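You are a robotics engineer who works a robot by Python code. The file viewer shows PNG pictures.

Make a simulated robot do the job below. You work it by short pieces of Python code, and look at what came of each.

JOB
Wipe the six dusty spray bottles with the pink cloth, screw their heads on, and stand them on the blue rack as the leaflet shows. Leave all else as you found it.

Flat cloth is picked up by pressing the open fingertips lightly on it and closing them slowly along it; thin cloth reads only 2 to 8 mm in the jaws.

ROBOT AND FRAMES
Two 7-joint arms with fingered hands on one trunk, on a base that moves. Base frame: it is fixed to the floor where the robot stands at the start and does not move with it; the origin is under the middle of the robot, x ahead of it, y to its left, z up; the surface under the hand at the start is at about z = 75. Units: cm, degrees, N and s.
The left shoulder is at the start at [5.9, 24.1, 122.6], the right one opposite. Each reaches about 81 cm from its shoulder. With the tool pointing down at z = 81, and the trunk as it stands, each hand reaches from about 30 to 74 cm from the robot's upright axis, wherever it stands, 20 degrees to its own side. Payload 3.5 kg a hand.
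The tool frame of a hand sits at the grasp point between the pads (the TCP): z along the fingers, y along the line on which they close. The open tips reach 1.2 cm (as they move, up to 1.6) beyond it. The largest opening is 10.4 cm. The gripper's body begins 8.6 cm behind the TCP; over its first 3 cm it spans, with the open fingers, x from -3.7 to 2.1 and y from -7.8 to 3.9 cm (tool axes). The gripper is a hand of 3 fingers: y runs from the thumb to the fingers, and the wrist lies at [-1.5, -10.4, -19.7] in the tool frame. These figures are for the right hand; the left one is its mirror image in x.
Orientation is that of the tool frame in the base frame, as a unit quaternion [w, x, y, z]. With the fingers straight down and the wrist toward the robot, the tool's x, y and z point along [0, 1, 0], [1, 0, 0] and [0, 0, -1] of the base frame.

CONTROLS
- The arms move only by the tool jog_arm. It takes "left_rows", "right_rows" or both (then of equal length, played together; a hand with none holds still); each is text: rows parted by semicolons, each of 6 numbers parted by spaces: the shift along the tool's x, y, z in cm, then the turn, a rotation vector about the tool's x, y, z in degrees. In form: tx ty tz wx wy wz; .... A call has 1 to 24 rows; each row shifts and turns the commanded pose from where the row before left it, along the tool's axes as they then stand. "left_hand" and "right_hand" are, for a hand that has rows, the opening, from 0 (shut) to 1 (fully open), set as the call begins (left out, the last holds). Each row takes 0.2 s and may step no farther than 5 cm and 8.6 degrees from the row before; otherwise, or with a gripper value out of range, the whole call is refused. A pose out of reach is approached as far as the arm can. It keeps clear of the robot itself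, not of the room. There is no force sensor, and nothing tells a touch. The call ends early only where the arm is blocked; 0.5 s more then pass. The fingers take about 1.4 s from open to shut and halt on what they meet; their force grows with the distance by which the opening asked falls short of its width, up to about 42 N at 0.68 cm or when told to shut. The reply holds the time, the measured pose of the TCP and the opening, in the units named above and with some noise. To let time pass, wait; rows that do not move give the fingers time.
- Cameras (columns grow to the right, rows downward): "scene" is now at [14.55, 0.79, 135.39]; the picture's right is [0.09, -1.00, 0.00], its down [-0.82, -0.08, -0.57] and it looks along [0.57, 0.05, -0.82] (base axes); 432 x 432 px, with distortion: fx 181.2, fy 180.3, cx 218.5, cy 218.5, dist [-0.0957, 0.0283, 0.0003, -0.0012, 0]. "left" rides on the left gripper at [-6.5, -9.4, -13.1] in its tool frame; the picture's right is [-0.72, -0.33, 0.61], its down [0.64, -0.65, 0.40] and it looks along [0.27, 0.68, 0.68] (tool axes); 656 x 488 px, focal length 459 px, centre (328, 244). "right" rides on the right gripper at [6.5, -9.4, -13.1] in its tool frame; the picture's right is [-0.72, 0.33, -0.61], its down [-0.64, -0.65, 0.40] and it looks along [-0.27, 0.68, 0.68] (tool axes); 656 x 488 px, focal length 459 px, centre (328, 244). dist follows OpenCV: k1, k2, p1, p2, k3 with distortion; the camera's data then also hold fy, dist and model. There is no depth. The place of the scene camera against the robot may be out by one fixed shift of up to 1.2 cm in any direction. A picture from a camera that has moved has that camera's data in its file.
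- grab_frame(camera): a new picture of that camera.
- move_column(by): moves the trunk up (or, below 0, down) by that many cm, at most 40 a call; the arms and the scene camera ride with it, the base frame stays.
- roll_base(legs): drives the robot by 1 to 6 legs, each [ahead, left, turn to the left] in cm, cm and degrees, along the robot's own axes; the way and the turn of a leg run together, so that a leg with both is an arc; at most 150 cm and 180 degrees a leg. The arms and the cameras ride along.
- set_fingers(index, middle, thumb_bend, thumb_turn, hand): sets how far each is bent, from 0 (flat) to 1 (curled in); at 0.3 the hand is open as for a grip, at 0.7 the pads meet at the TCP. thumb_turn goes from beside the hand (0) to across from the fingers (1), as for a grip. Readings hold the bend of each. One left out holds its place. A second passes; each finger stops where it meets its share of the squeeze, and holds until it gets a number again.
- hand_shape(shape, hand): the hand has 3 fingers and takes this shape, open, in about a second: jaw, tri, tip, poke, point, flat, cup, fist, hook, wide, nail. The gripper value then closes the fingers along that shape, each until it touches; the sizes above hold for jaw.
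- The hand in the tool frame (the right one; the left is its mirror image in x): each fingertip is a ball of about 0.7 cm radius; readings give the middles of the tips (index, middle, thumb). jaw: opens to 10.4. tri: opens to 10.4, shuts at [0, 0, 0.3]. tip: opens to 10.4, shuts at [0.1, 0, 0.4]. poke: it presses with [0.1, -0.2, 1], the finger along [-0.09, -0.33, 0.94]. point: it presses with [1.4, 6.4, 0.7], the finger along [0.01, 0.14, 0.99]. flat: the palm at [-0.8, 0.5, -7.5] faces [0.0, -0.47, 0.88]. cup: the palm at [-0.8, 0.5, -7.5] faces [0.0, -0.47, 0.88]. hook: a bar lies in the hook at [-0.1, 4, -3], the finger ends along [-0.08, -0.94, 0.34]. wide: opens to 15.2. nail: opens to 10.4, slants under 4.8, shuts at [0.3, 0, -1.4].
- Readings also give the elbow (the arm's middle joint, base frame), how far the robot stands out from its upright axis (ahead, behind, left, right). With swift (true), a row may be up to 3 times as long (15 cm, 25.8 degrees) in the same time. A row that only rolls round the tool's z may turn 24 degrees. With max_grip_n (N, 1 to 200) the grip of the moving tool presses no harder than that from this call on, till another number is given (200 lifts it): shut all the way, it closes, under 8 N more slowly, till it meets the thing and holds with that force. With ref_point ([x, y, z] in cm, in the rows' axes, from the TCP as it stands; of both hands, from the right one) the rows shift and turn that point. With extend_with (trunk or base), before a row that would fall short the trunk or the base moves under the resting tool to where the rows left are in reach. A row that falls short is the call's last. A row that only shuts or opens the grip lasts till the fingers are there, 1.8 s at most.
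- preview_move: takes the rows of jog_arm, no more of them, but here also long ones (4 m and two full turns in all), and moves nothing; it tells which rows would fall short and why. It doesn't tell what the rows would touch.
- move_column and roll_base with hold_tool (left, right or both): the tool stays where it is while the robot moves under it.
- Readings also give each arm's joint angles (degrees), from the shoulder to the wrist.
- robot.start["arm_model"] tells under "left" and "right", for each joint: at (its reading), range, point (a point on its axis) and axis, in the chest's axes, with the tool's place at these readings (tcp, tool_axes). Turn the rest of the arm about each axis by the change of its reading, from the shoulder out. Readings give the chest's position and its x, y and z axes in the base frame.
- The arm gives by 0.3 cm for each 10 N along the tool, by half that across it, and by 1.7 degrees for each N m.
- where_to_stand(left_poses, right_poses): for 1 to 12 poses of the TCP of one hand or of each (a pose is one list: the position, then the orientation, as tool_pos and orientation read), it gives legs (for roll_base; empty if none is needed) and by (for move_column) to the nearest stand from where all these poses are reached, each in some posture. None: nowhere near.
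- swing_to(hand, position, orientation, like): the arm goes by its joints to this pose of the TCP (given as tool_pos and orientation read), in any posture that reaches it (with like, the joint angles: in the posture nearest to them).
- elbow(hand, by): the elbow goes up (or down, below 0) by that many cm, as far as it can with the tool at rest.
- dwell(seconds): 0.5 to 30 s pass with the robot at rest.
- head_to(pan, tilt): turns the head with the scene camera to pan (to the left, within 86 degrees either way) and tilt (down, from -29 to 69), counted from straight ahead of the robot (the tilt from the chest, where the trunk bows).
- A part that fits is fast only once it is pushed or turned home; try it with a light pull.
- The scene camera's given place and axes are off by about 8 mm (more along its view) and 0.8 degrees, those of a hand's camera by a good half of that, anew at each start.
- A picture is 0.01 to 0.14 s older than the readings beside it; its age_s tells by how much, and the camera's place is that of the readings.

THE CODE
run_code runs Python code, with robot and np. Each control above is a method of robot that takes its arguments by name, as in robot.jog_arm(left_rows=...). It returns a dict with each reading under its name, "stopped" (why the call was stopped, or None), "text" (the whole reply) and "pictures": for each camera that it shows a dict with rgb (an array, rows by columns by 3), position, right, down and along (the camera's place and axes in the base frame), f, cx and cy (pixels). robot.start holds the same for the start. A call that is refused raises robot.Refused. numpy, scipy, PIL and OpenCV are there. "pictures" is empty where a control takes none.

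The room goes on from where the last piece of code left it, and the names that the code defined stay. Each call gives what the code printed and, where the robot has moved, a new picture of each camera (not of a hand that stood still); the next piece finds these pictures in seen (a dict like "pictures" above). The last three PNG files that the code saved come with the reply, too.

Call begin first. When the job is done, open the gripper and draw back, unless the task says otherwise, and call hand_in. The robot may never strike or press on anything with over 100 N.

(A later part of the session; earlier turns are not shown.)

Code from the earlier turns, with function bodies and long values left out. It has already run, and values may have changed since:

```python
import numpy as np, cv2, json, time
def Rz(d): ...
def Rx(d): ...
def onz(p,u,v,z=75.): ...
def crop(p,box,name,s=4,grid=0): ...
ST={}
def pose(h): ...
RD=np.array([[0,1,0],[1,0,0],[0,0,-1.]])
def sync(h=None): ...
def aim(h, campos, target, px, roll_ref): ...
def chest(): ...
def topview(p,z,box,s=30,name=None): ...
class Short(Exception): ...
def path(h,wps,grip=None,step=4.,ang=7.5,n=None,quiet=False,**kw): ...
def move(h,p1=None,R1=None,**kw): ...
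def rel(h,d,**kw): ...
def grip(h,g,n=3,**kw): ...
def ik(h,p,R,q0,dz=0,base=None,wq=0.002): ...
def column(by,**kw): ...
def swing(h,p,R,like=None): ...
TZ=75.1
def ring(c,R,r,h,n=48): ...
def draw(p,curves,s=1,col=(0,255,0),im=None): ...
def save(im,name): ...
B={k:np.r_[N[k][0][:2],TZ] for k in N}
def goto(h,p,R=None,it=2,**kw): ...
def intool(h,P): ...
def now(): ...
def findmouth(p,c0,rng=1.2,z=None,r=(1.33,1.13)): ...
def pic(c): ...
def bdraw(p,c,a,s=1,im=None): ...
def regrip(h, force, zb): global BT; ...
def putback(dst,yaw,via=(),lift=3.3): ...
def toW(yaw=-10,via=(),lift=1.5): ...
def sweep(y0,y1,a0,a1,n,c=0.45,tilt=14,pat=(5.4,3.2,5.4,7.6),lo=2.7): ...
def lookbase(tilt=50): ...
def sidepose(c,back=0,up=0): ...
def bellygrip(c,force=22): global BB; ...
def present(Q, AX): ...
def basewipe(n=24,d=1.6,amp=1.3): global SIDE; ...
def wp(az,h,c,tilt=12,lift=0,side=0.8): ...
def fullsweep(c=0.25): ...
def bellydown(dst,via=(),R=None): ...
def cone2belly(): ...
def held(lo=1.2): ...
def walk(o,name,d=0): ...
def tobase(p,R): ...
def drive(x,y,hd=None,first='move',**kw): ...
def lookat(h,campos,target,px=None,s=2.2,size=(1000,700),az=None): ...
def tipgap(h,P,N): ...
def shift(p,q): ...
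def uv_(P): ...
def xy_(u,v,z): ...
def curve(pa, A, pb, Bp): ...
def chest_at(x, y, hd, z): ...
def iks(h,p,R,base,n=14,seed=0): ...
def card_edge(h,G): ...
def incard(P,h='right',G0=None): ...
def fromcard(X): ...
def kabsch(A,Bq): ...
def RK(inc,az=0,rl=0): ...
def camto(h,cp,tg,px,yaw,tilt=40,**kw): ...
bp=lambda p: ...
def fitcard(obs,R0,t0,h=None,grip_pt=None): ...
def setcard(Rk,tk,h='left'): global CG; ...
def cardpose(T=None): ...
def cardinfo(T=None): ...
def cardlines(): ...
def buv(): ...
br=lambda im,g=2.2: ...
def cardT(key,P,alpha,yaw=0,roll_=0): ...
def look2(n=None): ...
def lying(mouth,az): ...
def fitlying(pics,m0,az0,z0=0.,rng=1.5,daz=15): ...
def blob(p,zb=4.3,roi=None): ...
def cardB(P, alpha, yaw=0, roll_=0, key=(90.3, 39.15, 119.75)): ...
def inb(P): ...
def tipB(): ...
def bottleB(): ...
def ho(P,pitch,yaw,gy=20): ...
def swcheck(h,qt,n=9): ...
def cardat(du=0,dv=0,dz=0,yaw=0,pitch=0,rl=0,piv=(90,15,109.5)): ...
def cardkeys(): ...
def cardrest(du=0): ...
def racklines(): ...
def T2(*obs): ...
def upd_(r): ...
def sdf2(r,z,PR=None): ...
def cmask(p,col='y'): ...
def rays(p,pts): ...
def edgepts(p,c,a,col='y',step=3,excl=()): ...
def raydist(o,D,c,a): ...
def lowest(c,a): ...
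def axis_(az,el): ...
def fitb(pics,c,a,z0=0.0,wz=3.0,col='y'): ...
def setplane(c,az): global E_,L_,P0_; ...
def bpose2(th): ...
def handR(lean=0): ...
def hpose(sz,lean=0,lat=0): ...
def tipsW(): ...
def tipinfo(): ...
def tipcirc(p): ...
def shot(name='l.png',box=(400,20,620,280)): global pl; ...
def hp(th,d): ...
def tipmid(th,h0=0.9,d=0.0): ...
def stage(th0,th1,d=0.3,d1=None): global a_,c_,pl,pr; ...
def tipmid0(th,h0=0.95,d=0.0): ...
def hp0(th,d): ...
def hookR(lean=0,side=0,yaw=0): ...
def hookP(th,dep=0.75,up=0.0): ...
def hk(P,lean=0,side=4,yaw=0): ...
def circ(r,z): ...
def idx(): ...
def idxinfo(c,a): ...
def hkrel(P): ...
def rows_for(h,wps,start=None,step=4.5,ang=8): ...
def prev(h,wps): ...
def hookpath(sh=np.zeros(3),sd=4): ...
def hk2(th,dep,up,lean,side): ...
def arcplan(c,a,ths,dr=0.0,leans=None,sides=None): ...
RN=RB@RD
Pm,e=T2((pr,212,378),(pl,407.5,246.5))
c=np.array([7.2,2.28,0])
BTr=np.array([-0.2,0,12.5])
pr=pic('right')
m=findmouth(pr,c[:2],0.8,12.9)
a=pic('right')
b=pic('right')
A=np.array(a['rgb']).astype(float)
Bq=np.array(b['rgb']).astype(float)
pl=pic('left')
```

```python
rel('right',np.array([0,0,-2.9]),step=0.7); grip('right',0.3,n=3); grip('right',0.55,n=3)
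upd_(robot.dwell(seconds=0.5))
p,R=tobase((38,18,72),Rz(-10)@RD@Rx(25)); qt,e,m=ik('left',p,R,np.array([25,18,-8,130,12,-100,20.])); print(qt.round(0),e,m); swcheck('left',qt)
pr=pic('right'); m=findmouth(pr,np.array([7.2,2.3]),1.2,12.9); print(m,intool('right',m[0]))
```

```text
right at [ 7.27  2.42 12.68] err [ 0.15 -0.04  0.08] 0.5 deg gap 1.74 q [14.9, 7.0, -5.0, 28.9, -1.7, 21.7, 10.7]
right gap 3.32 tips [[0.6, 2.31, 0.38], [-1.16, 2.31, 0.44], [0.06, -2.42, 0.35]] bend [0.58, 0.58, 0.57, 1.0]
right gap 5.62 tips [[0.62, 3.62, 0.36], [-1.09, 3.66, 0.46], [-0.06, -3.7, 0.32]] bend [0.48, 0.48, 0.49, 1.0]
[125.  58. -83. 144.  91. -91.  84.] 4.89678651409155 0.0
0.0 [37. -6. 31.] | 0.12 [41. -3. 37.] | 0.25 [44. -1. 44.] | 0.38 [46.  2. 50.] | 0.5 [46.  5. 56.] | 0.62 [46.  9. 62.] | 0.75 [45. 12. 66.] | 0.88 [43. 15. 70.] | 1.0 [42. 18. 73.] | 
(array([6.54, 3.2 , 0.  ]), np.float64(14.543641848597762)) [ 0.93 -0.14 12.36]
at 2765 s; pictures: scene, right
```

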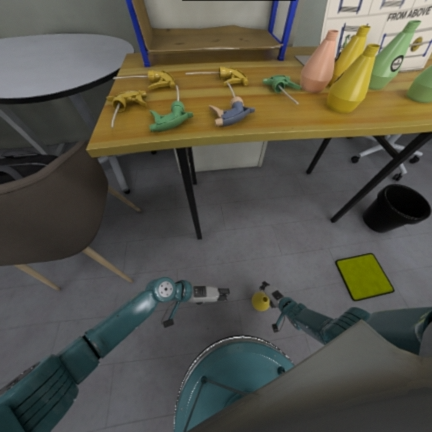

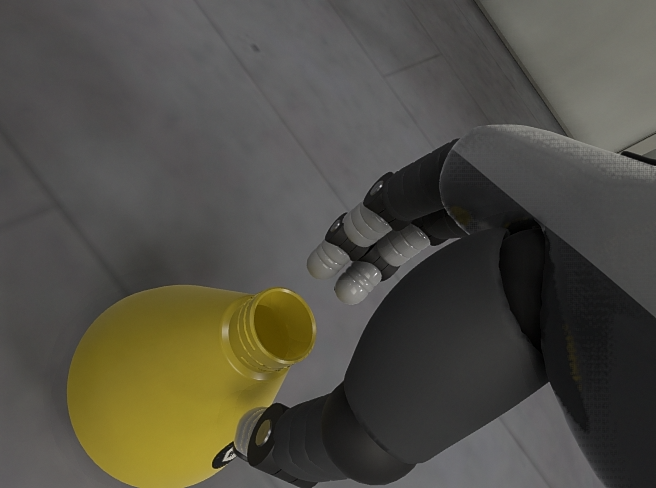

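```python
Y3=m[0][:2].copy() if False else np.array([6.54,3.2])
for P,t in [((52,6,66),60),((54,4,68),70),((50,6,62),50)]:
    p,R=tobase(P,Rz(-20)@RD@Rx(t)); qt,e,mm=ik('left',p,R,np.array([45,25,-45,120,30,-70,20.])); print(P,qt.round(0),round(e,2),mm); swcheck('left',qt,5)
```

```text
(52, 6, 66) [118.  11. -99.  74. 108. -98.  43.] 0.0 16.71556885765
0.0 [37. -6. 31.] | 0.25 [42. -4. 38.] | 0.5 [46. -1. 47.] | 0.75 [49.  3. 56.] | 1.0 [52.  6. 66.] | 
(54, 4, 68) [ 116.   -3. -100.   46.  112. -110.   31.] 0.0 4.52558617328674
0.0 [37. -6. 31.] | 0.25 [42. -4. 37.] | 0.5 [46. -1. 45.] | 0.75 [51.  2. 56.] | 1.0 [54.  4. 68.] | 
(50, 6, 62) [113.  17. -97.  90.  96. -89.  53.] 0.0 25.511095336486264
0.0 [37. -6. 31.] | 0.25 [41. -4. 39.] | 0.5 [45. -1. 47.] | 0.75 [48.  2. 54.] | 1.0 [50.  6. 62.] |
at 2765 s; pictures: none, as the robot has not moved
```

```python
p,R=tobase((52,8,70),Rz(-20)@RD@Rx(-55)); qt,e,mm=ik('left',p,R,np.array([25,25,-25,120,10,-40,20.])); print(qt.round(0),round(e,2),mm); swcheck('left',qt,5)
assert e<0.1
swing('left',p,R,like=[float(v) for v in qt.round(0)]); sync('left'); print(inb(ST['left_elbow']))
sync('right'); c=np.array([*Y3,0]); BTr=np.array([-0.3,0,12.55])
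goto('right',c-RN@BTr,RN,it=2,step=1.0)
pr=pic('right'); m=findmouth(pr,c[:2],0.8,12.9); print(m,intool('right',m[0]))
```

```text
[  8.  17. -28. 144. -24. -31.  25.] 1.73 0.0
0.0 [37. -6. 31.] | 0.25 [ 37. -11.  37.] | 0.5 [ 43. -10.  46.] | 0.75 [49. -4. 56.] | 1.0 [52.  8. 68.] | 
Traceback (most recent call last):
  File "code306", line 2, in <module>
    assert e<0.1
           ^^^^^
AssertionError
at 2765 s; pictures: none, as the robot has not moved
```

```python
p,R=tobase((57,4,69),Rz(-20)@RD@Rx(-50)); qt,e,mm=ik('left',p,R,np.array([25,25,-25,120,10,-40,20.])); print(qt.round(0),round(e,2),mm,uv_(p)); swcheck('left',qt,9)
assert e<0.1
swing('left',p,R,like=[float(v) for v in qt.round(0)]); sync('left'); print(inb(ST['left_elbow']))
sync('right'); c=np.array([*Y3,0]); BTr=np.array([-0.3,0,12.55])
goto('right',c-RN@BTr,RN,it=2,step=1.0)
pr=pic('right'); m=findmouth(pr,c[:2],0.8,12.9); print(m,intool('right',m[0]))
```

```text
[ 26.  15. -37. 137. -25. -45.  30.] 0.0 7.48305556903594 [23.78 40.73 69.  ]
0.0 [37. -6. 31.] | 0.12 [37. -8. 34.] | 0.25 [ 39. -10.  37.] | 0.38 [ 41. -11.  41.] | 0.5 [ 45. -11.  45.] | 0.62 [49. -9. 50.] | 0.75 [52. -6. 56.] | 0.88 [55. -2. 62.] | 1.0 [57.  4. 69.] | 
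left swung to [18.39 43.47 69.13] (array([-0.02,  0.05,  0.13]), np.float64(0.15172497458174827)) [25.0, 13.9, -36.3, 136.6, -24.5, -44.5, 28.8]
[18.94 29.42 59.81]
right goto [ 6.35  3.49 12.49] err [-0.06  0.02 -0.06] 0.5 q [15.5, 5.2, -3.4, 27.2, -1.8, 22.2, 7.7]
(array([6.14, 3.2 , 0.  ]), np.float64(15.371628461720093)) [-0.14 -0.22 12.49]
at 2773 s; pictures: scene, right, left
```

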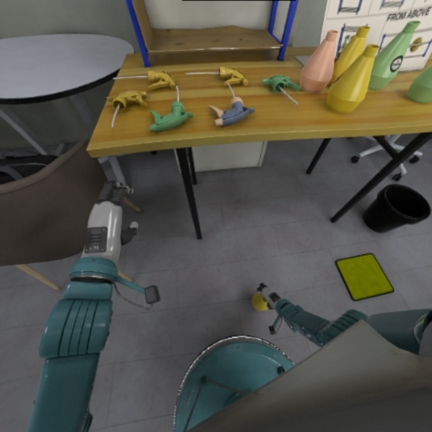

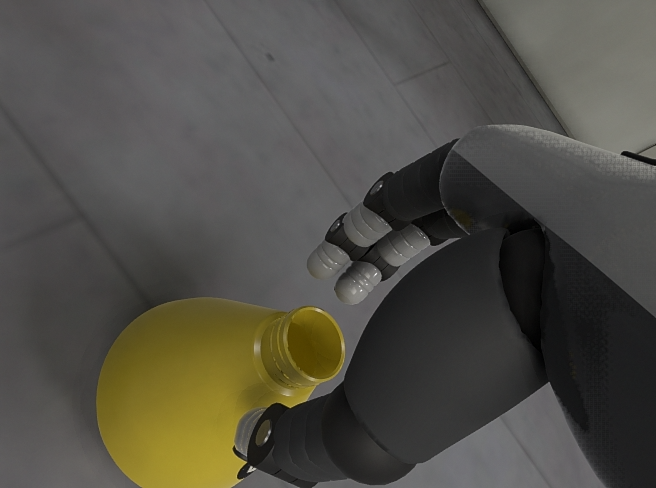

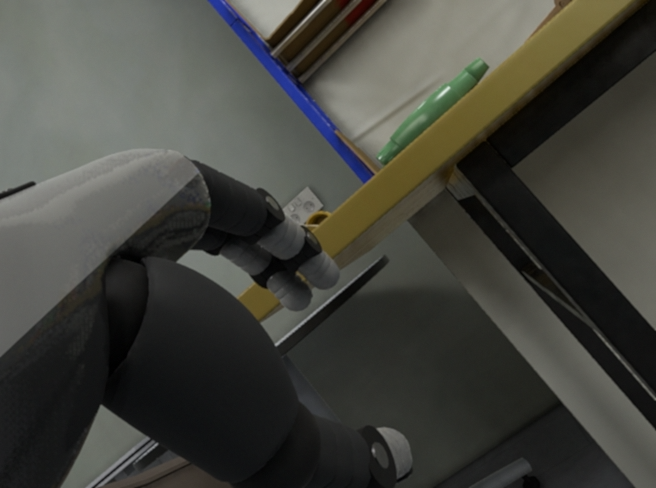

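```python
def rheld(lo=1.3):
    if ST['right_finger_gap']<lo: raise Short('right lost it: gap %.2f'%ST['right_finger_gap'])
grip('right',0.0,n=6,max_grip_n=12)
rel('right',np.array([0,0,3.]),step=1.0); rheld()
path('right',[tobase((33,-27,28),RD),tobase((42,-26,44),RD)],step=3); rheld()
column(32); sync('right'); sync('left'); rheld()
print(inb(pose('left')[0]),inb(pose('right')[0]))
move('right',*tobase((45,-27,97),RD),step=3); rheld()
print(ST['right_fingertips'],ST['chest position'])
pr=pic('right'); save(pr['rgb'],'r.png')
```

```text
right gap 1.81 tips [[0.58, 1.36, 0.37], [-1.12, 1.53, 0.41], [0.04, -2.08, 0.4]] bend [0.64, 0.64, 0.61, 1.0]
right at [ 6.39  3.39 15.44] err [-0.02 -0.08 -0.11] 0.5 deg gap 1.69 q [3.9, 6.5, -3.2, 51.6, -1.3, 9.5, 8.4]
right at [17.56 10.05 43.88] err [ 0.01  0.16 -0.12] 0.5 deg gap 1.76 q [-6.5, 15.4, -1.5, 130.8, 3.9, -58.9, 12.9]
chest [-28.11, 17.13, 122.48] [0.9001, 0.4209, -0.1127] L [ 18.48  43.31 101.01] R [17.54 10.13 75.81]
[ 57.02   3.87 101.02] [ 42.1  -25.78  75.83]
right at [20.78 10.03 97.1 ] err [ 0.09 -0.23  0.1 ] 0.2 deg gap 1.71 q [23.5, 19.6, -1.2, 130.2, 18.8, -108.0, 13.9]
[[0.45, 1.45, 0.37], [-1.01, 1.41, 0.35], [0.03, -1.94, 0.36]] [-28.11, 17.13, 122.48]
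at 2789 s; pictures: scene, right, left, r.png
```

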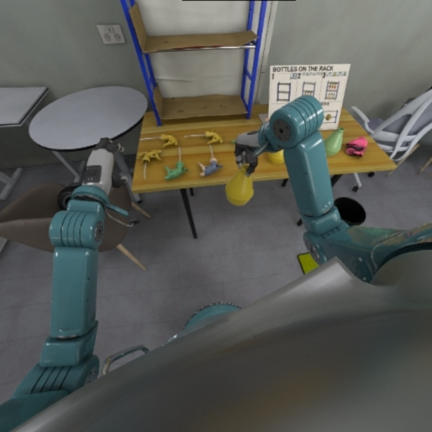

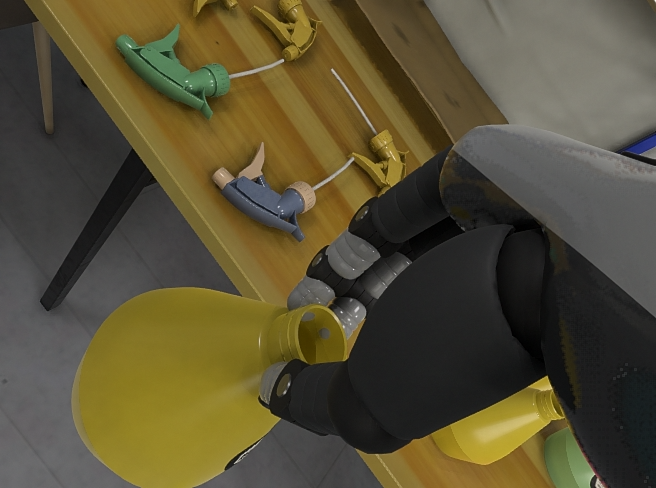

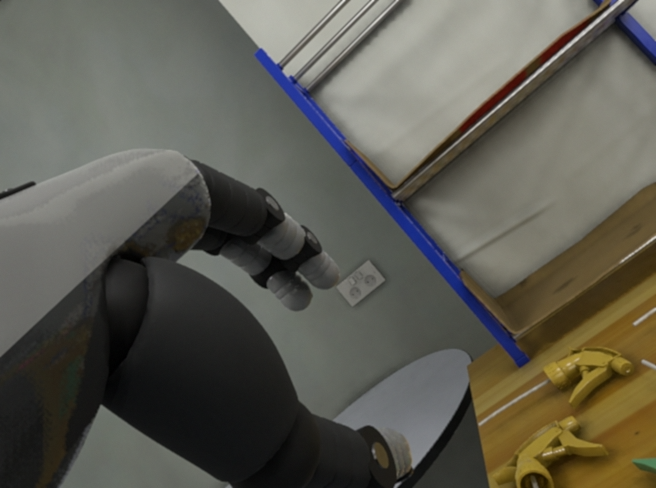

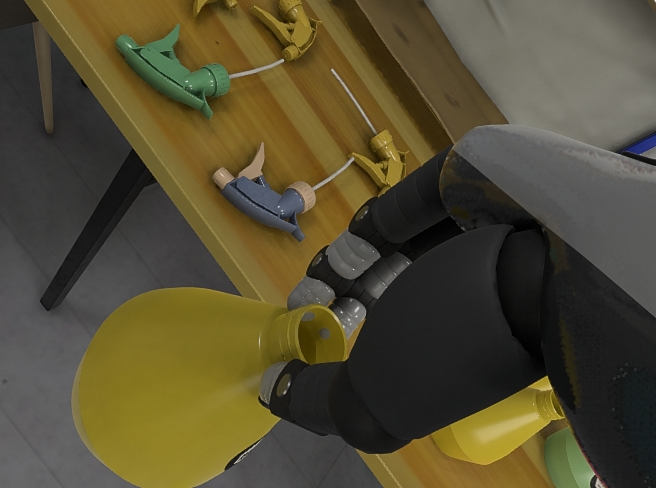

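```python
t_=xy_(3,-3,0); drive(t_[0],t_[1],7.3,first='turn'); RB=Rz(ST['robot x, y, heading'][2]); sync('right'); sync('left'); rheld()
print(buv(),uv_(pose('right')[0]))
dst=xy_(47.8,-30,TZ)
move('right',dst+[0,0,14.5],RB@RD,step=2.5); rheld()
pr=pic('right'); c_,a_=fitb([pr],pose('right')[0]-[0,0,12.5],axis_(0,88),wz=0.0); print(intool('right',c_), pose('right')[1].T@a_)
save(bdraw(pr,c_,a_),'r.png')
```

```text
base [3.02, -3.12, 7.7] L [ 59.11   8.83 101.06] R [ 51.38 -23.46  96.95]
[ 2.6  -3.48] [ 47.99 -29.8   96.95]
right at [ 51.12 -23.67  89.71] err [-0.1   0.01  0.11] 0.3 deg gap 1.81 q [12.3, 19.1, -1.8, 125.5, 15.2, -92.5, 12.3]
fit c [ 37.36 -20.15  89.83] az -179.1 el 88.9 low 89.76 med 0.00
[ 6.65 -7.56 -0.13] [-0.   -0.02 -1.  ]
at 2796 s; pictures: scene, right, left, r.png
```

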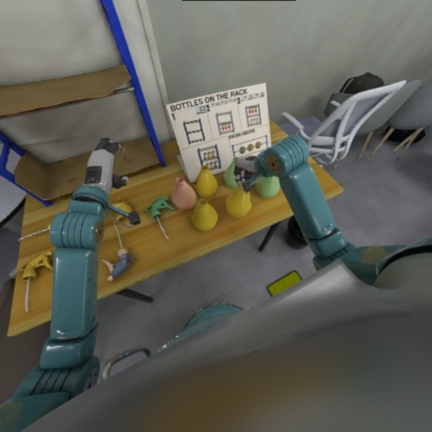

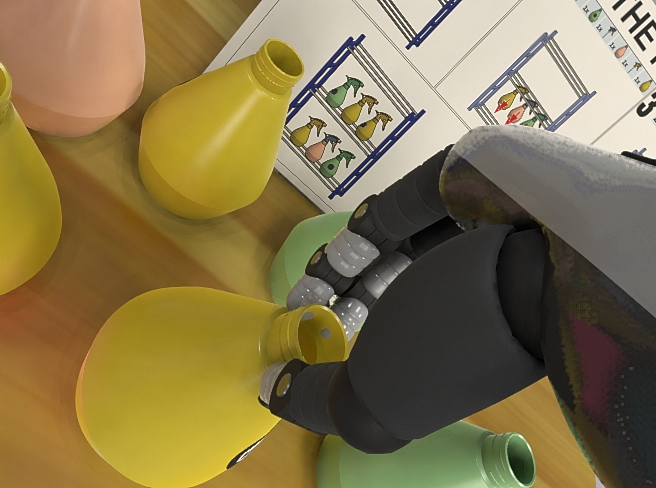

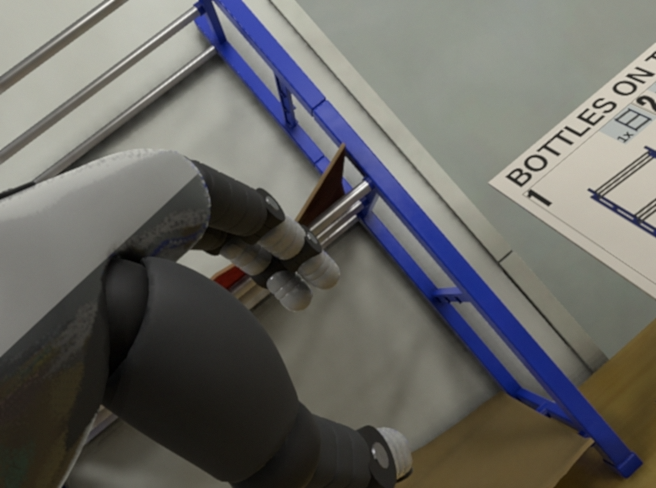

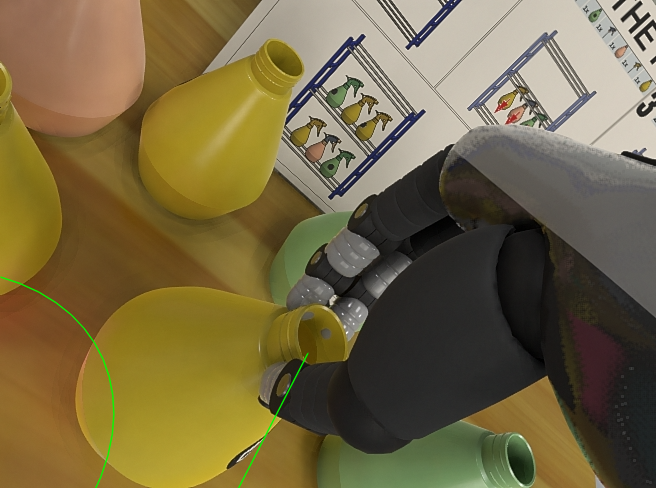

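```python
move('right',dst+[0,0,12.6],RB@RD,step=0.6); grip('right',0.3,n=3); grip('right',0.55,n=3)
rel('right',np.array([0,0,7.]),step=2.5)
upd_(robot.head_to(pan=0,tilt=52))
pr=pic('right'); m=findmouth(pr,dst[:2],2.2,TZ+12.9); print(m); print(B)
save(draw(pr,[ring(np.r_[m[0][:2],TZ],np.eye(3),1.33,12.9)]),'r.png'); print(now())
```

```text
right at [ 51.3  -23.6   87.85] err [0.08 0.08 0.15] 0.3 deg gap 1.81 q [10.4, 18.7, -2.3, 123.6, 14.2, -88.8, 12.0]
right gap 3.05 tips [[0.73, 2.21, 0.38], [-1.05, 2.2, 0.38], [-0.06, -2.38, 0.3]] bend [0.59, 0.58, 0.58, 1.0]
right gap 5.59 tips [[0.59, 3.62, 0.4], [-1.14, 3.51, 0.4], [0.04, -3.69, 0.24]] bend [0.48, 0.48, 0.48, 1.0]
right at [ 51.19 -23.62  94.73] err [-0.03  0.06  0.03] 0.3 deg gap 5.59 q [19.2, 19.9, -1.2, 129.8, 17.9, -103.3, 13.7]
(array([ 51.32, -23.74,  75.1 ]), np.float64(15.64642528025555))
{'g2': array([ 65.26, -26.92,  75.1 ]), 'y2': array([ 64.44, -14.42,  75.1 ]), 'g1': array([ 56.5, -38. ,  75.1]), 'p': array([61.18, -4.9 , 75.1 ]), 'y1': array([ 50.  , -10.06,  75.1 ])}
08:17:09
at 2802 s; pictures: scene, right, r.png
```

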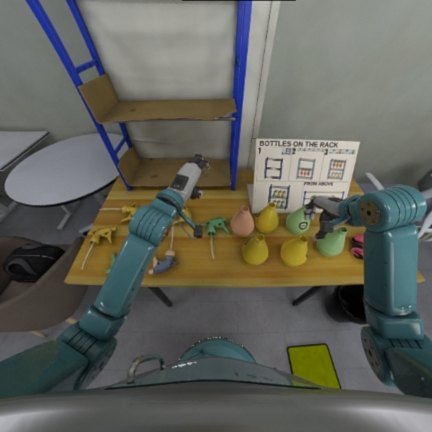

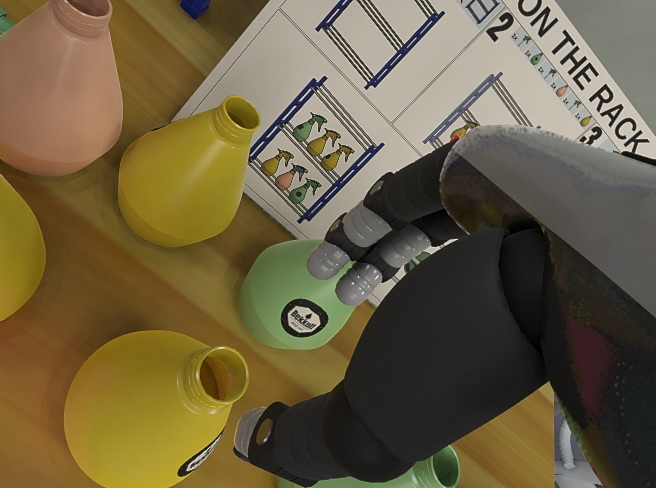

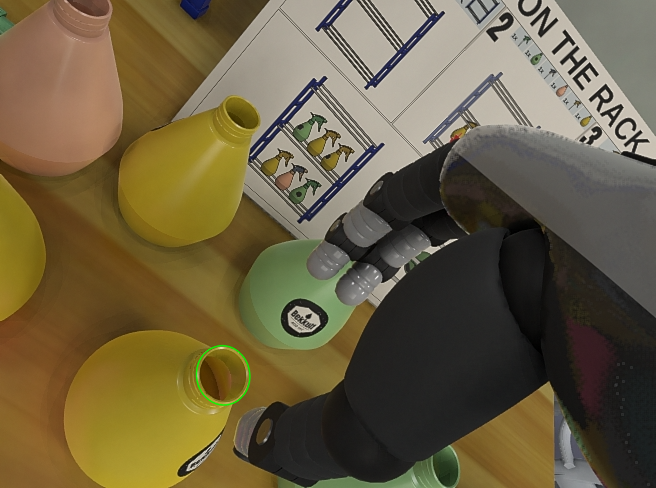

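```python
B['y3']=m[0].copy()
sync('left'); sync('right')
p,R=aim('left',np.array([55,8,103.]),np.array([57,6,76.]),(480,230),RB@RD@Rx(-10)); print(p,(R[:,2]).round(2),ik('left',p,R,np.array(ST['left_joint angles'])))
for yaw in (-60,-30,0,30):
    p,R=aim('left',np.array([52,8,103.]),np.array([57,6,76.]),(480,230),RB@Rz(yaw)@RD); print(yaw,p.round(1),(R[:,2]).round(2),ik('left',p,R,np.array(ST['left_joint angles'])))
```

```text
[55.88 13.13 86.41] [-0.5  -0.13 -0.86] (array([ 65.32,  11.77, -57.44,  60.66,  51.7 , -86.19,  36.91]), np.float64(0.0009295891965340963), 28.805212732572713)
-60 [60.  10.6 87.8] [-0.21  0.37 -0.91] (array([ 75.02,   2.77, -69.72,  46.85,  60.68, -75.17, -17.46]), np.float64(0.0007147172546908109), 25.774466299670916)
-30 [57.6 12.6 87.2] [-0.37  0.14 -0.92] (array([ 68.87,  11.22, -63.61,  60.89,  54.07, -79.43,  12.76]), np.float64(0.00053318954423092), 34.21753965788959)
0 [54.6 13.1 86.6] [-0.4  -0.13 -0.91] (array([ 60.38,  17.26, -56.48,  75.38,  46.88, -85.44,  43.18]), np.float64(0.001041559030059402), 29.556871476521607)
30 [51.7 12.2 86.1] [-0.3  -0.39 -0.87] (array([ 49.94,  18.46, -48.02,  88.13,  38.16, -93.35,  72.67]), np.float64(0.0022252746376950116), 21.648266205898565)
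at 2803 s; pictures: scene
```

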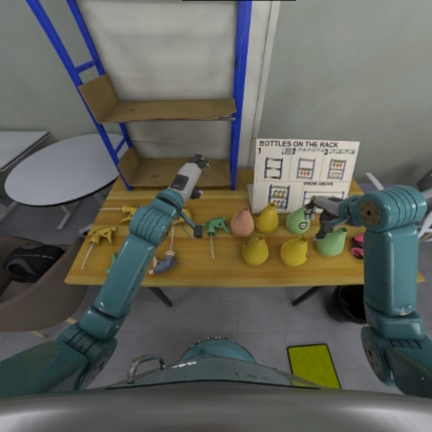

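```python
p,R=aim('left',np.array([52,8,103.]),np.array([57,6,76.]),(480,230),RB@RD); move('left',p,R)
H1=pic('left')
p,R=aim('left',np.array([36,16,97.]),np.array([59,6,76.5]),(480,230),RB@Rz(-20)@RD@Rx(-30)); print(p); move('left',p,R)
H2=pic('left')
p,R=aim('left',np.array([55,28,95.]),np.array([58,6,76.5]),(480,230),RB@Rz(-60)@RD@Rx(-30)); print(p); move('left',p,R)
H3=pic('left')
for q,n in ((H1,'a.png'),(H2,'b.png'),(H3,'c.png')): crop(q,(340,60,656,400),n,3,20)
```

```text
left at [54.7  13.15 86.66] err [0.06 0.01 0.06] 0.3 deg gap 6.18 q [52.9, 10.8, -40.8, 75.4, 34.3, -92.7, 34.9]
[49.82 16.9  86.49]
left at [49.84 16.99 86.47] err [ 0.02  0.09 -0.02] 0.3 deg gap 6.18 q [22.7, 37.0, -36.0, 113.6, 27.7, -49.6, 21.7]
[62.66 17.46 83.49]
Traceback (most recent call last):
  File "code312", line 5, in <module>
    p,R=aim('left',np.array([55,28,95.]),np.array([58,6,76.5]),(480,230),RB@Rz(-60)@RD@Rx(-30)); print(p); move('left',p,R)
                                                                                                           ~~~~^^^^^^^^^^^^
Short: chunk 0: left hand would fall short: row 7, 8 (row 7: the arm is stretched; short by 0.4 cm and 2.0 degrees; the last pose is in reach with the trunk moved by -15.0 cm; with extend_with the robot looks for a place from which the rows are in reach)
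left fingertips at the last pose, as now bent (base frame): [[63.4, 13.8, 84.1], [65.0, 14.2, 83.8], [61.2, 21.0, 82.2]]
at 2808 s; pictures: scene, left
```

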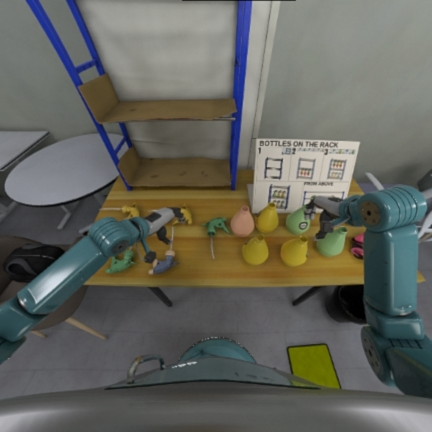

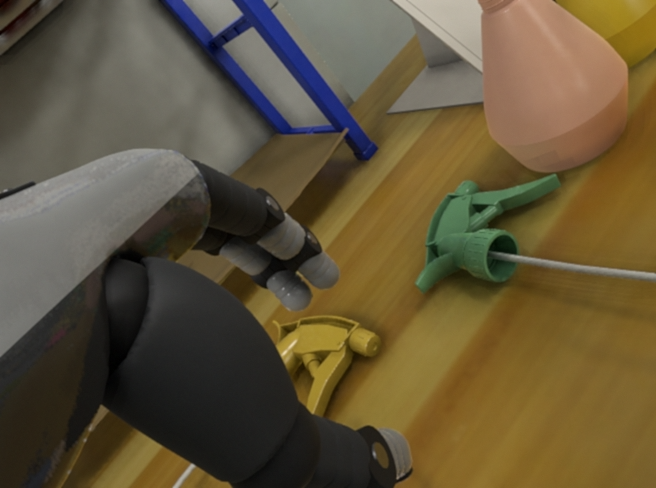

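```python
topview(H1,76.6,(42,70,-6,16),s=35,name='a.png'); crop(H1,(380,60,656,380),'b.png',3,20); crop(H2,(400,120,656,320),'c.png',4,20)
```

```text
at 2808 s; pictures: a.png, b.png, c.png
```

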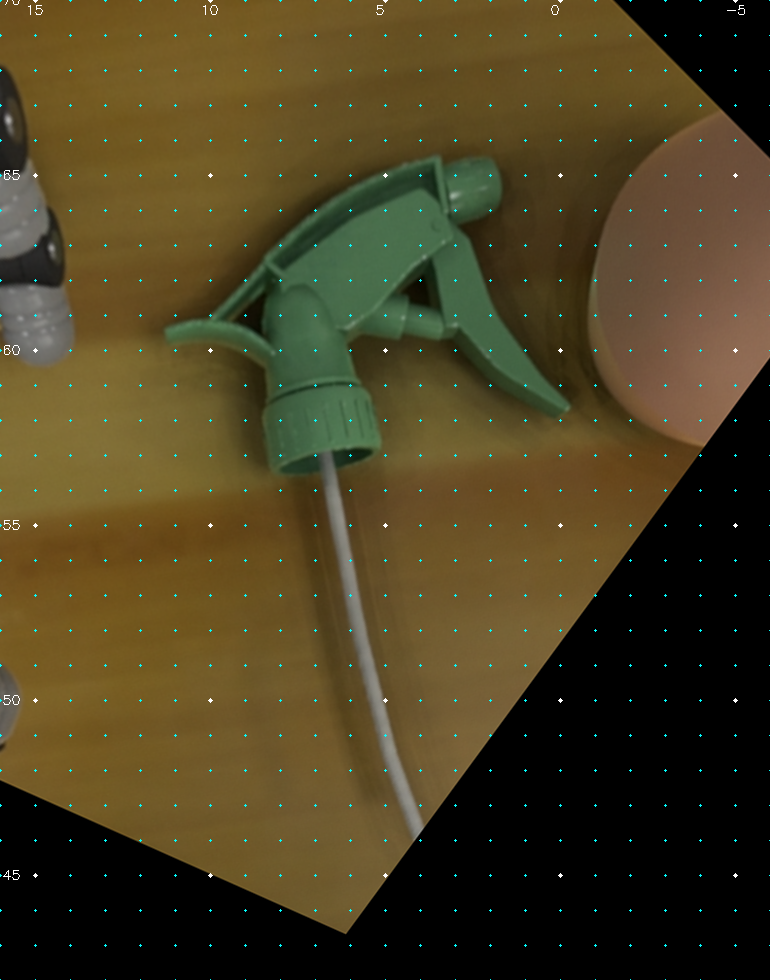

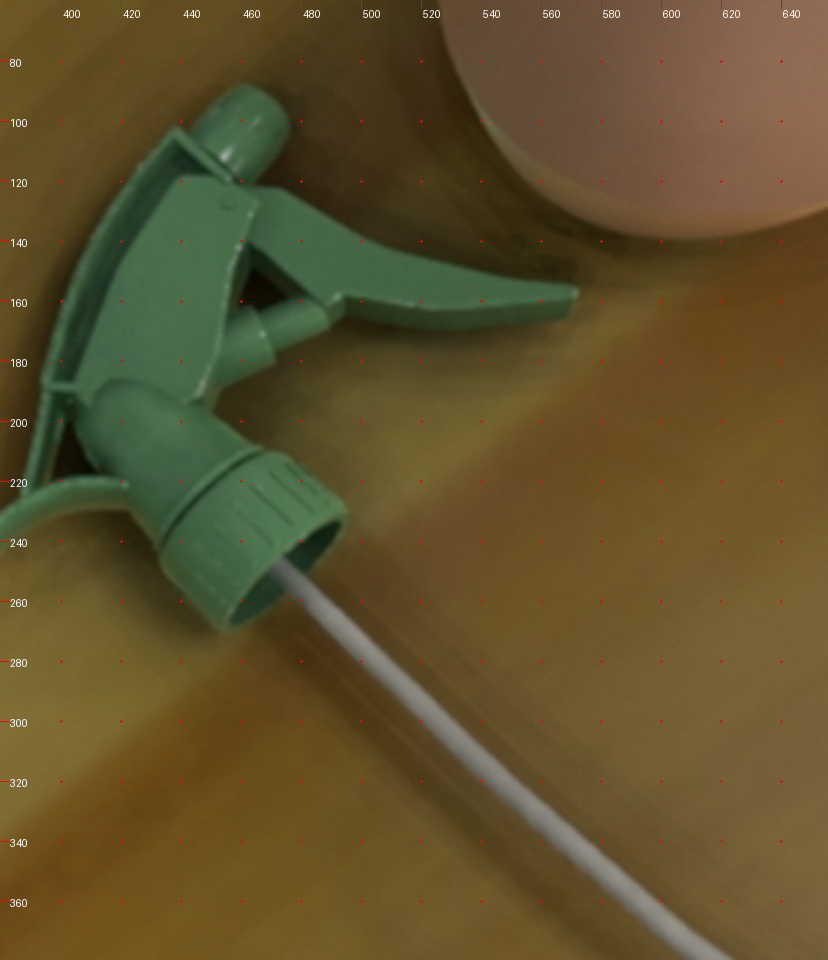

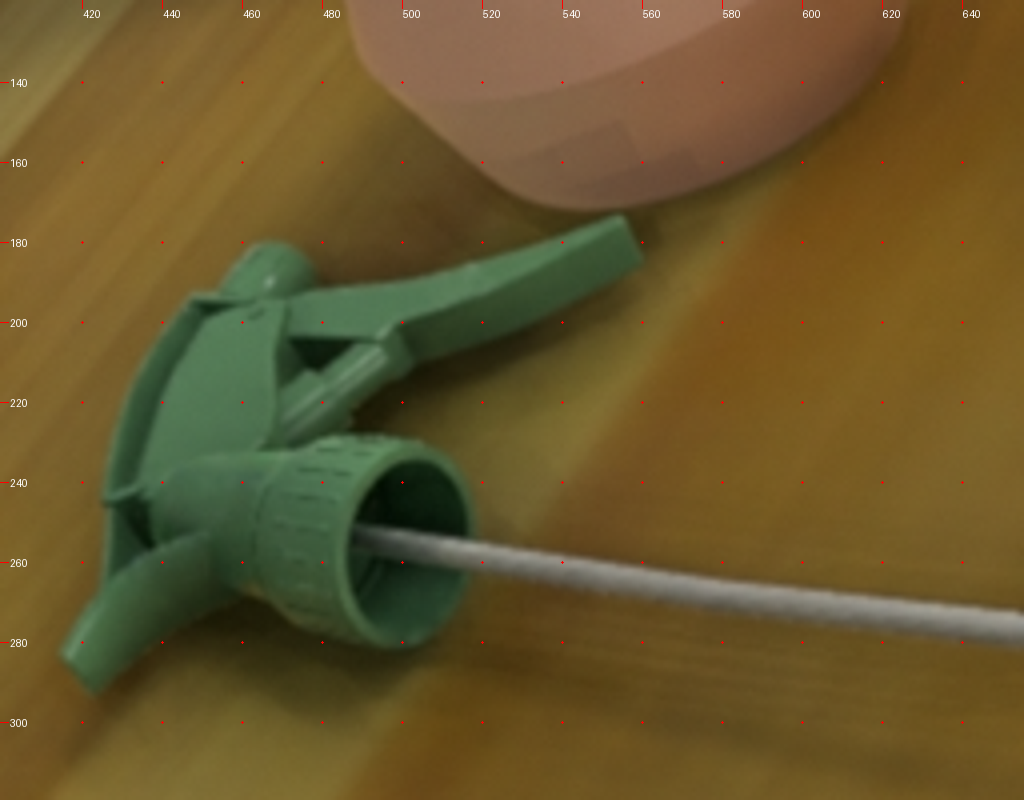

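```python
pts={'trig':((572,157),(555,174)),'topF':((438,102),(447,194)),'topR':((394,187),(425,243)),'O':((474,249),(502,255.5)),'dimple':((455,127),(463,198)),'noz':((469,93),(470,184))}
for k,(a,b) in pts.items():
    P,e=T2((H1,*a),(H2,*b)); print(k,P.round(2),e)
out=[]
for yaw in (0,30,60,90):
    p,R=aim('right',np.array([30,-10,100.]),np.array([55,6,76.5]),(170,200),RB@Rz(yaw)@RD@Rx(-30)); q,e,mm=ik('right',p,R,np.array(ST['right_joint angles'])); print(yaw,p.round(1),q.round(0),round(e,2),round(mm))
```

```text
trig [58.37 -0.37 76.32] [[1.0, -0.2], [-0.6, 0.5]]
topF [65.63  3.44 76.45] [[0.0, -0.0], [-0.0, 0.1]]
topR [62.34  8.35 77.31] [[1.1, -0.2], [-0.8, 0.4]]
O [56.93  6.59 76.43] [[1.4, -0.2], [-1.1, 0.7]]
dimple [63.57  3.52 76.6 ] [[0.9, -0.2], [-0.6, 0.4]]
noz [65.24  1.57 75.75] [[0.3, -0.1], [-0.2, 0.2]]
0 [43.2 -9.7 88.7] [ -2.  24. -24. 137.   7. -68.  26.] 0.0 7
30 [44.4 -9.3 90.2] [  5.  25. -28. 138.   7. -72.  15.] 0.0 6
60 [45.2 -8.4 91.8] [ 12.  26. -34. 138.   6. -76.   5.] 0.0 6
90 [45.7 -6.9 93.3] [ 21.  27. -43. 137.   4. -80.  -5.] 0.0 7
at 2808 s; pictures: none, as the robot has not moved
```

```python
UP=np.array([0,0,1.])
def Rxz(x,z):
    z=np.array(z,float); z/=np.linalg.norm(z); x=np.array(x,float)-z*(z@x); x/=np.linalg.norm(x); return np.c_[x,np.cross(z,x),z]
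def RBel(az,t=28): return Rxz(UP,axis_(az,-t))      # az in world
def RIns(az,t=20): return Rxz(UP,axis_(az,-t))
def RPick(aaz,t=20): a=axis_(aaz,0); return Rxz(a,-np.sin(np.radians(t))*a-np.cos(np.radians(t))*UP)
WS=xy_(48,2,TZ)
def best(h,p,R,base,q0):
    q,e,mm=ik(h,p,R,np.array(q0,float),base=base); return ('%d'%mm if e<0.2 else 'X%.0f'%e)
for bu,bv in ((2,6),(7,6),(7,0)):
  for cz in (122.5,112,104):
    b=xy_(bu,bv,0); base=chest_at(b[0],b[1],7.3,cz)
    s='base %s cz %d | belly '%((bu,bv),cz)
    for az in (30,50,70): s+=best('right',WS+[0,0,3.7],RBel(az+7.3),base,[0,20,0,110,60,0,0])+' '
    s+='| ins '
    for az in (-60,-80):
        for h in (13.5,28): s+=best('left',WS+[0,0,h],RIns(az+7.3),base,[60,60,-80,100,20,0,-80])+' '
    s+='| screw '
    for yaw in (30,-60,-150,-200): s+=best('left',WS+[0,0,17],Rz(yaw+7.3)@RD,base,[50,40,-50,100,40,-90,30+yaw*0.8])+' '
    s+='| pick '+best('left',np.array([57.7,6.7,76.75]),RPick(9.5),base,[70,40,-70,80,60,-70,-30])
    print(s)
```

```text
base (2, 6) cz 122 | belly 19 9 29 | ins 50 44 40 48 | screw 14 41 17 X9 | pick X9
base (2, 6) cz 112 | belly 19 20 20 | ins 38 30 53 50 | screw 17 31 19 X1 | pick X2
base (2, 6) cz 104 | belly 11 3 3 | ins 25 26 44 44 | screw 18 27 17 X1 | pick 22
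base (7, 6) cz 122 | belly 25 6 29 | ins 44 32 48 51 | screw 13 32 26 5 | pick X5
base (7, 6) cz 112 | belly X11 14 13 | ins 26 19 44 37 | screw 15 20 25 5 | pick 22
base (7, 6) cz 104 | belly X10 X1 X3 | ins 14 15 31 32 | screw 16 18 22 2 | pick 30
base (7, 0) cz 122 | belly 19 X2 21 | ins 48 30 47 49 | screw 13 26 26 9 | pick X3
base (7, 0) cz 112 | belly 18 22 18 | ins 25 17 42 34 | screw 20 14 24 7 | pick 32
base (7, 0) cz 104 | belly 12 6 1 | ins 12 13 29 29 | screw 19 11 21 4 | pick 37
at 2808 s; pictures: none, as the robot has not moved
```

```python
sync('left'); sync('right')
move('right',*tobase((45,-32,108),Rz(10)@RD@Rx(-45)))
move('left',*tobase((50,14,106),Rz(-20)@RD@Rx(-40)))
column(-12); t_=xy_(7,0,0); drive(t_[0],t_[1],7.3); RB=Rz(ST['robot x, y, heading'][2]); sync('left'); sync('right')
print(buv(),ST['left_joint angles'],ST['right_joint angles'],ST['stands out'])
O=np.array([56.95,6.6,TZ+1.65]); aaz=9.5; a=axis_(aaz,0)
Rp=RPick(aaz); G=O+0.75*a
print(prev('left',[(G+[0,0,12]-2*Rp[:,2],Rp),(G,Rp)]))
print(iks('left',G,Rp,chest(),n=8)[:3])
```

```text
right at [ 52.03 -29.05 108.  ] err [ 0.13 -0.25 -0.  ] 0.3 deg gap 5.59 q [-0.4, 19.9, 30.1, 142.5, 47.9, -60.1, -8.4]
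left at [ 50.76  17.05 105.85] err [ 0.07 -0.4  -0.15] 0.4 deg gap 6.18 q [24.6, 33.9, -25.7, 137.6, 10.3, -61.6, 32.0]
chest [10.82, -1.72, 110.63] [0.9666, 0.1286, -0.2217] L [51.2  17.5  92.89] R [ 53.61 -28.71  92.42]
base [6.59, 1.34, 7.1] L [55.13 21.13 92.81] R [ 57.34 -24.95  92.35]
[6.71 0.49] [21.7, 28.4, -19.3, 143.7, 10.7, -64.9, 24.3] [-4.4, 25.3, 29.4, 143.8, 46.9, -54.7, -2.6] [55.5, 24.0, 44.5, 45.3]
every row is in reach
left fingertips at the last pose, as now bent (base frame): [[57.8, 2.9, 76.5], [59.4, 3.1, 76.0], [57.1, 10.6, 76.4]]
[(35.1, array([  92.,   12., -103.,   59.,  -48.,   59.,  128.]), array([ 42.3,  33.7, 103.6])), (23.8, array([ 63.,   2., -39.,  59.,  71., -91., -45.]), array([38.1, 28.7, 92.4]))]
at 2818 s; pictures: scene, right, left
```

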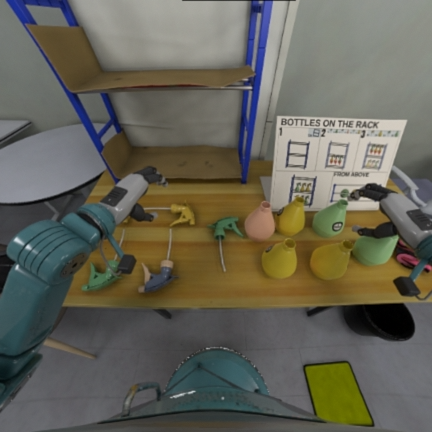

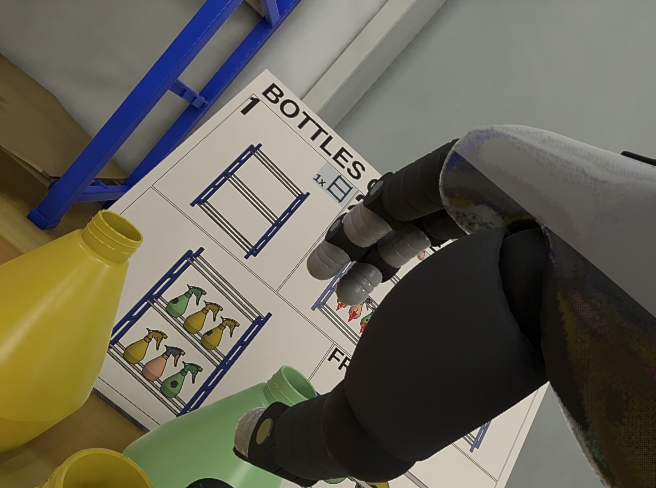

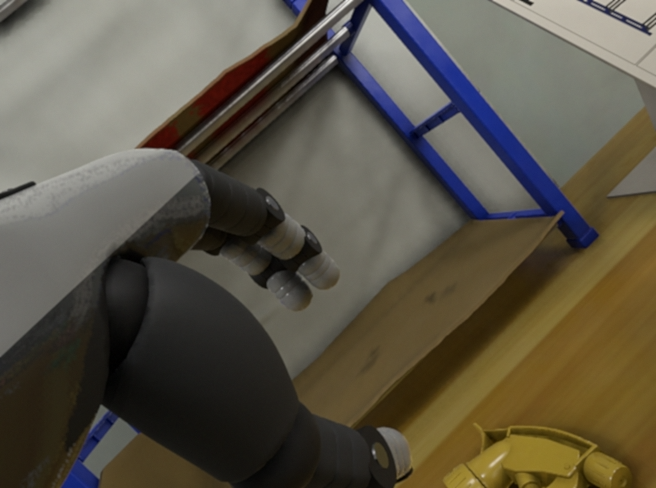

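```python
path('left',[(np.array([57,14,92.]),Rz(-40)@RD@Rx(-10)),(G+[0,0,5]-2*Rp[:,2],Rp)],grip=0.5)
goto('left',G-4*Rp[:,2],Rp,it=1)
def ltips():
    p,R=pose('left'); return np.array([p+R@np.array(t) for t in ST['left_fingertips']])
def circ3(c,n,r,k=32):
    n=np.array(n,float)/np.linalg.norm(n); a=np.cross(n,[0.3,0.5,0.81]); a/=np.linalg.norm(a); b=np.cross(n,a)
    return np.array([c+r*(np.cos(x)*a+np.sin(x)*b) for x in np.linspace(0,2*np.pi,k)])
pl=pic('left'); a3=axis_(aaz,-5)
save(np.array(draw(pl,[circ3(O,a3,1.62),circ3(O+2*a3,a3,1.62)],s=2))[300:976,500:1312],'l.png'); print(ltips().round(2),ST['left_elbow'])
```

```text
left at [58.4   6.83 83.74] err [ 0.04 -0.01  0.11] 0.2 deg gap 5.16 q [71.2, 5.0, -44.1, 63.0, 80.2, -92.7, -37.1]
left goto [58.87  6.92 80.54] err [-0.17 -0.03  0.03] 0.3 q [69.5, 4.1, -44.6, 58.2, 79.2, -90.2, -42.1]
[[58.73  3.63 80.34]
 [60.3   3.81 79.83]
 [58.24 10.25 80.2 ]] [39.94, 29.95, 95.43]
at 2823 s; pictures: scene, left, l.png
```

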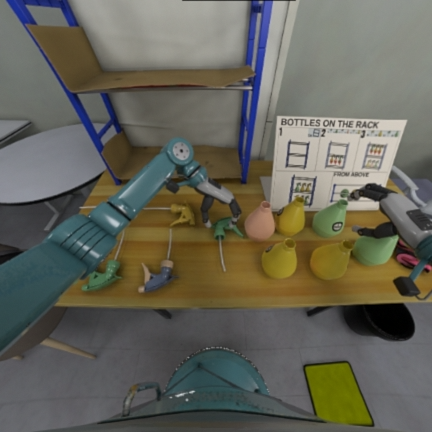

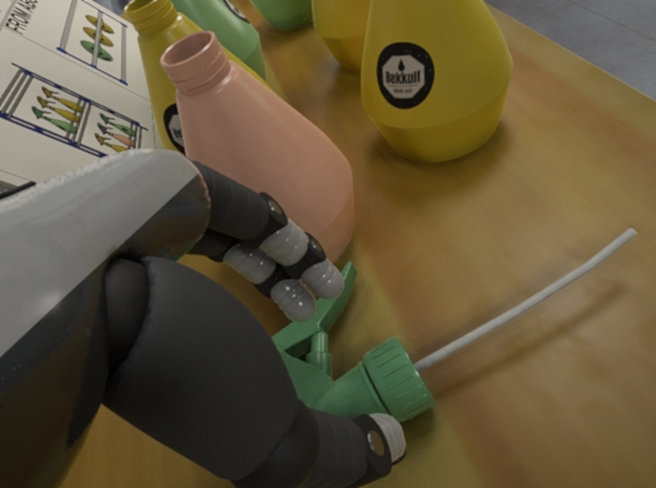

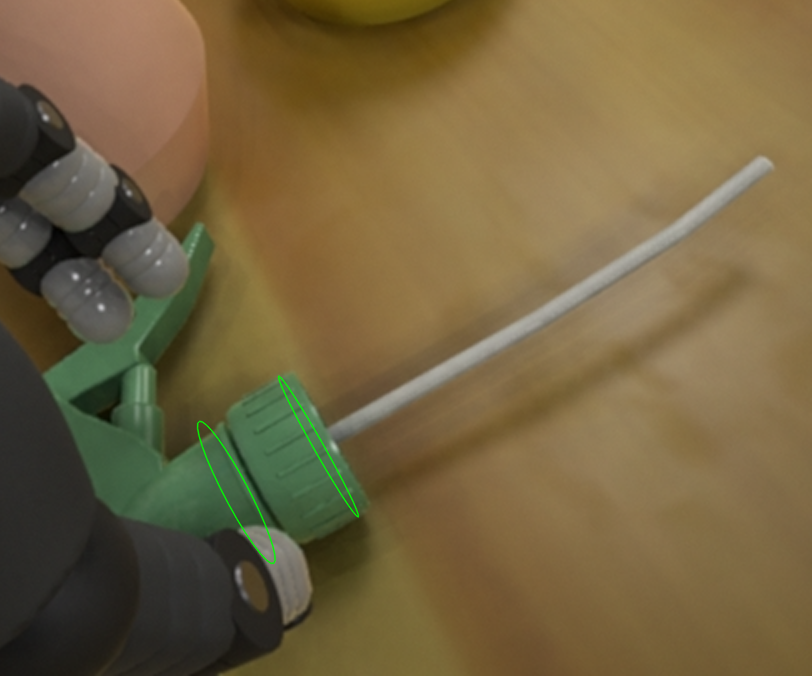

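```python
O=O-0.22*a; G=O+0.62*a+[0,0,0.15]
goto('left',G-1.5*Rp[:,2],Rp,it=1,step=1.3); goto('left',G,Rp,it=1,step=0.8); print(ltips().round(2))
A0=pic('left')
grip('left',0.0,n=5,max_grip_n=15)
A1=pic('left')
rel('left',np.array([0,0.3,4.]),step=1); print(ST['left_fingertips'])
A2=pic('left')
save(np.hstack([q['rgb'][130:460,260:656] for q in (A0,A1,A2)]),'a.png')
```

```text
left goto [57.9   6.85 78.39] err [0.05 0.1  0.08] 0.3 q [66.5, 4.8, -45.4, 60.3, 77.9, -88.6, -42.1]
left goto [57.48  6.73 77.  ] err [0.14 0.06 0.1 ] 0.3 q [64.9, 5.0, -45.7, 60.7, 77.3, -87.5, -42.9]
[[57.34  3.44 76.76]
 [58.91  3.63 76.25]
 [56.85 10.06 76.69]]
left gap 2.53 tips [[-0.56, 1.93, 0.39], [1.15, 1.95, 0.4], [0.05, -2.25, 0.34]] bend [0.61, 0.61, 0.59, 1.0]
left at [57.36  6.98 81.05] err [0.02 0.01 0.15] 0.3 deg gap 2.62 q [67.1, 6.1, -44.2, 65.5, 78.6, -91.2, -37.9]
[[-0.56, 1.91, 0.4], [1.07, 1.79, 0.42], [0.05, -2.25, 0.34]]
at 2832 s; pictures: scene, left, a.png
```

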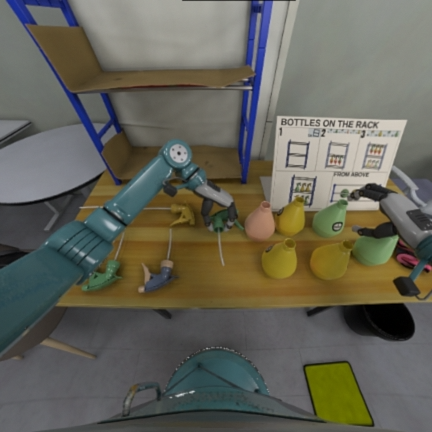

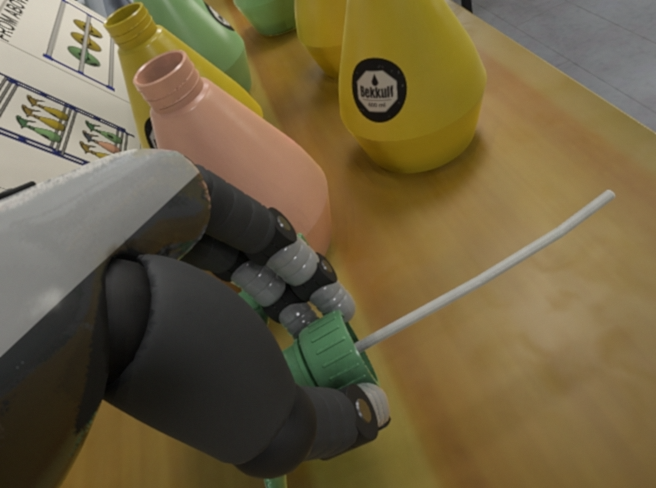

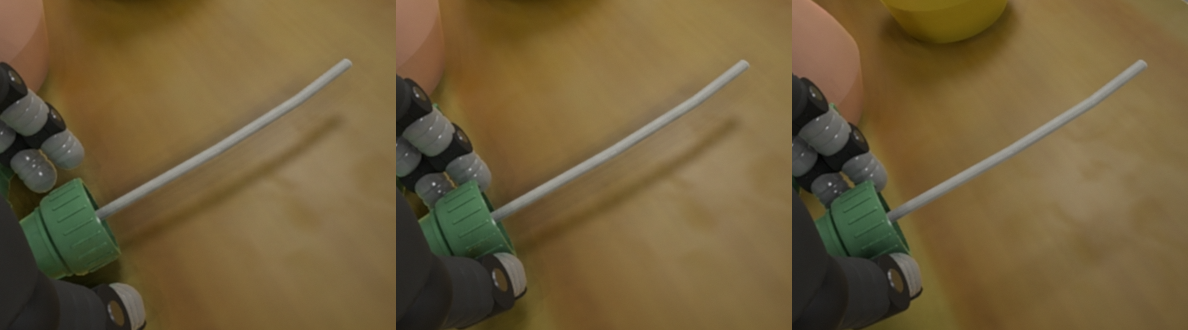

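```python
RI=RIns(-63)
PH=xy_(50,6,TZ+29)
print(prev('left',[(np.array([56,9,92.]),Rp),(PH,RI)]))
path('left',[(np.array([56,9,92.]),Rp),(PH,RI)],step=3,ang=6)
for cp in [(27,-8,106),(30,-14,104)]:
  for yaw in (0,30,60):
    p,R=aim('right',xy_(*cp),PH-[0,0,4],(170,220),RBel(yaw+30,20)); q,e,mm=ik('right',p,R,np.array([0,40,0,130,60,0,0.])); print(cp,yaw,uv_(p).round(1),(R[:,2]).round(2),q.round(0),round(e,2),round(mm))
```

```text
every row is in reach
left fingertips at the last pose, as now bent (base frame): [[47.3, 11.3, 103.4], [47.7, 10.9, 105.0], [51.0, 13.1, 104.0]]
left at [ 48.81  12.47 104.09] err [-0.02  0.17 -0.01] 0.4 deg gap 2.64 q [54.9, 24.1, -14.3, 112.7, 115.0, -91.8, -113.6]
(27, -8, 106) 0 [39.3 -0.8 96. ] [ 0.27  0.95 -0.19] [-36.  12. -40. 144. -17. -42.  81.] 21.13 0
(27, -8, 106) 30 [39.8 -1.6 96.1] [ 0.26  0.93 -0.26] [-37.  13. -37. 144. -13. -43.  72.] 23.48 0
(27, -8, 106) 60 [40.3 -2.3 96.3] [ 0.26  0.91 -0.33] [-39.  14. -34. 144. -10. -43.  64.] 26.17 0
(30, -14, 104) 0 [40.6 -3.5 95.2] [ 0.05  0.99 -0.11] [-23.  18. -14. 144.  33. -43.  68.] 14.12 0
(30, -14, 104) 30 [41.2 -4.  95.2] [ 0.04  0.98 -0.18] [-21.  18. -12. 144.  35. -44.  63.] 13.86 0
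(30, -14, 104) 60 [41.7 -4.5 95.4] [ 0.05  0.97 -0.24] [-19.  19. -10. 144.  36. -45.  58.] 13.7 0
at 2837 s; pictures: scene, left
```

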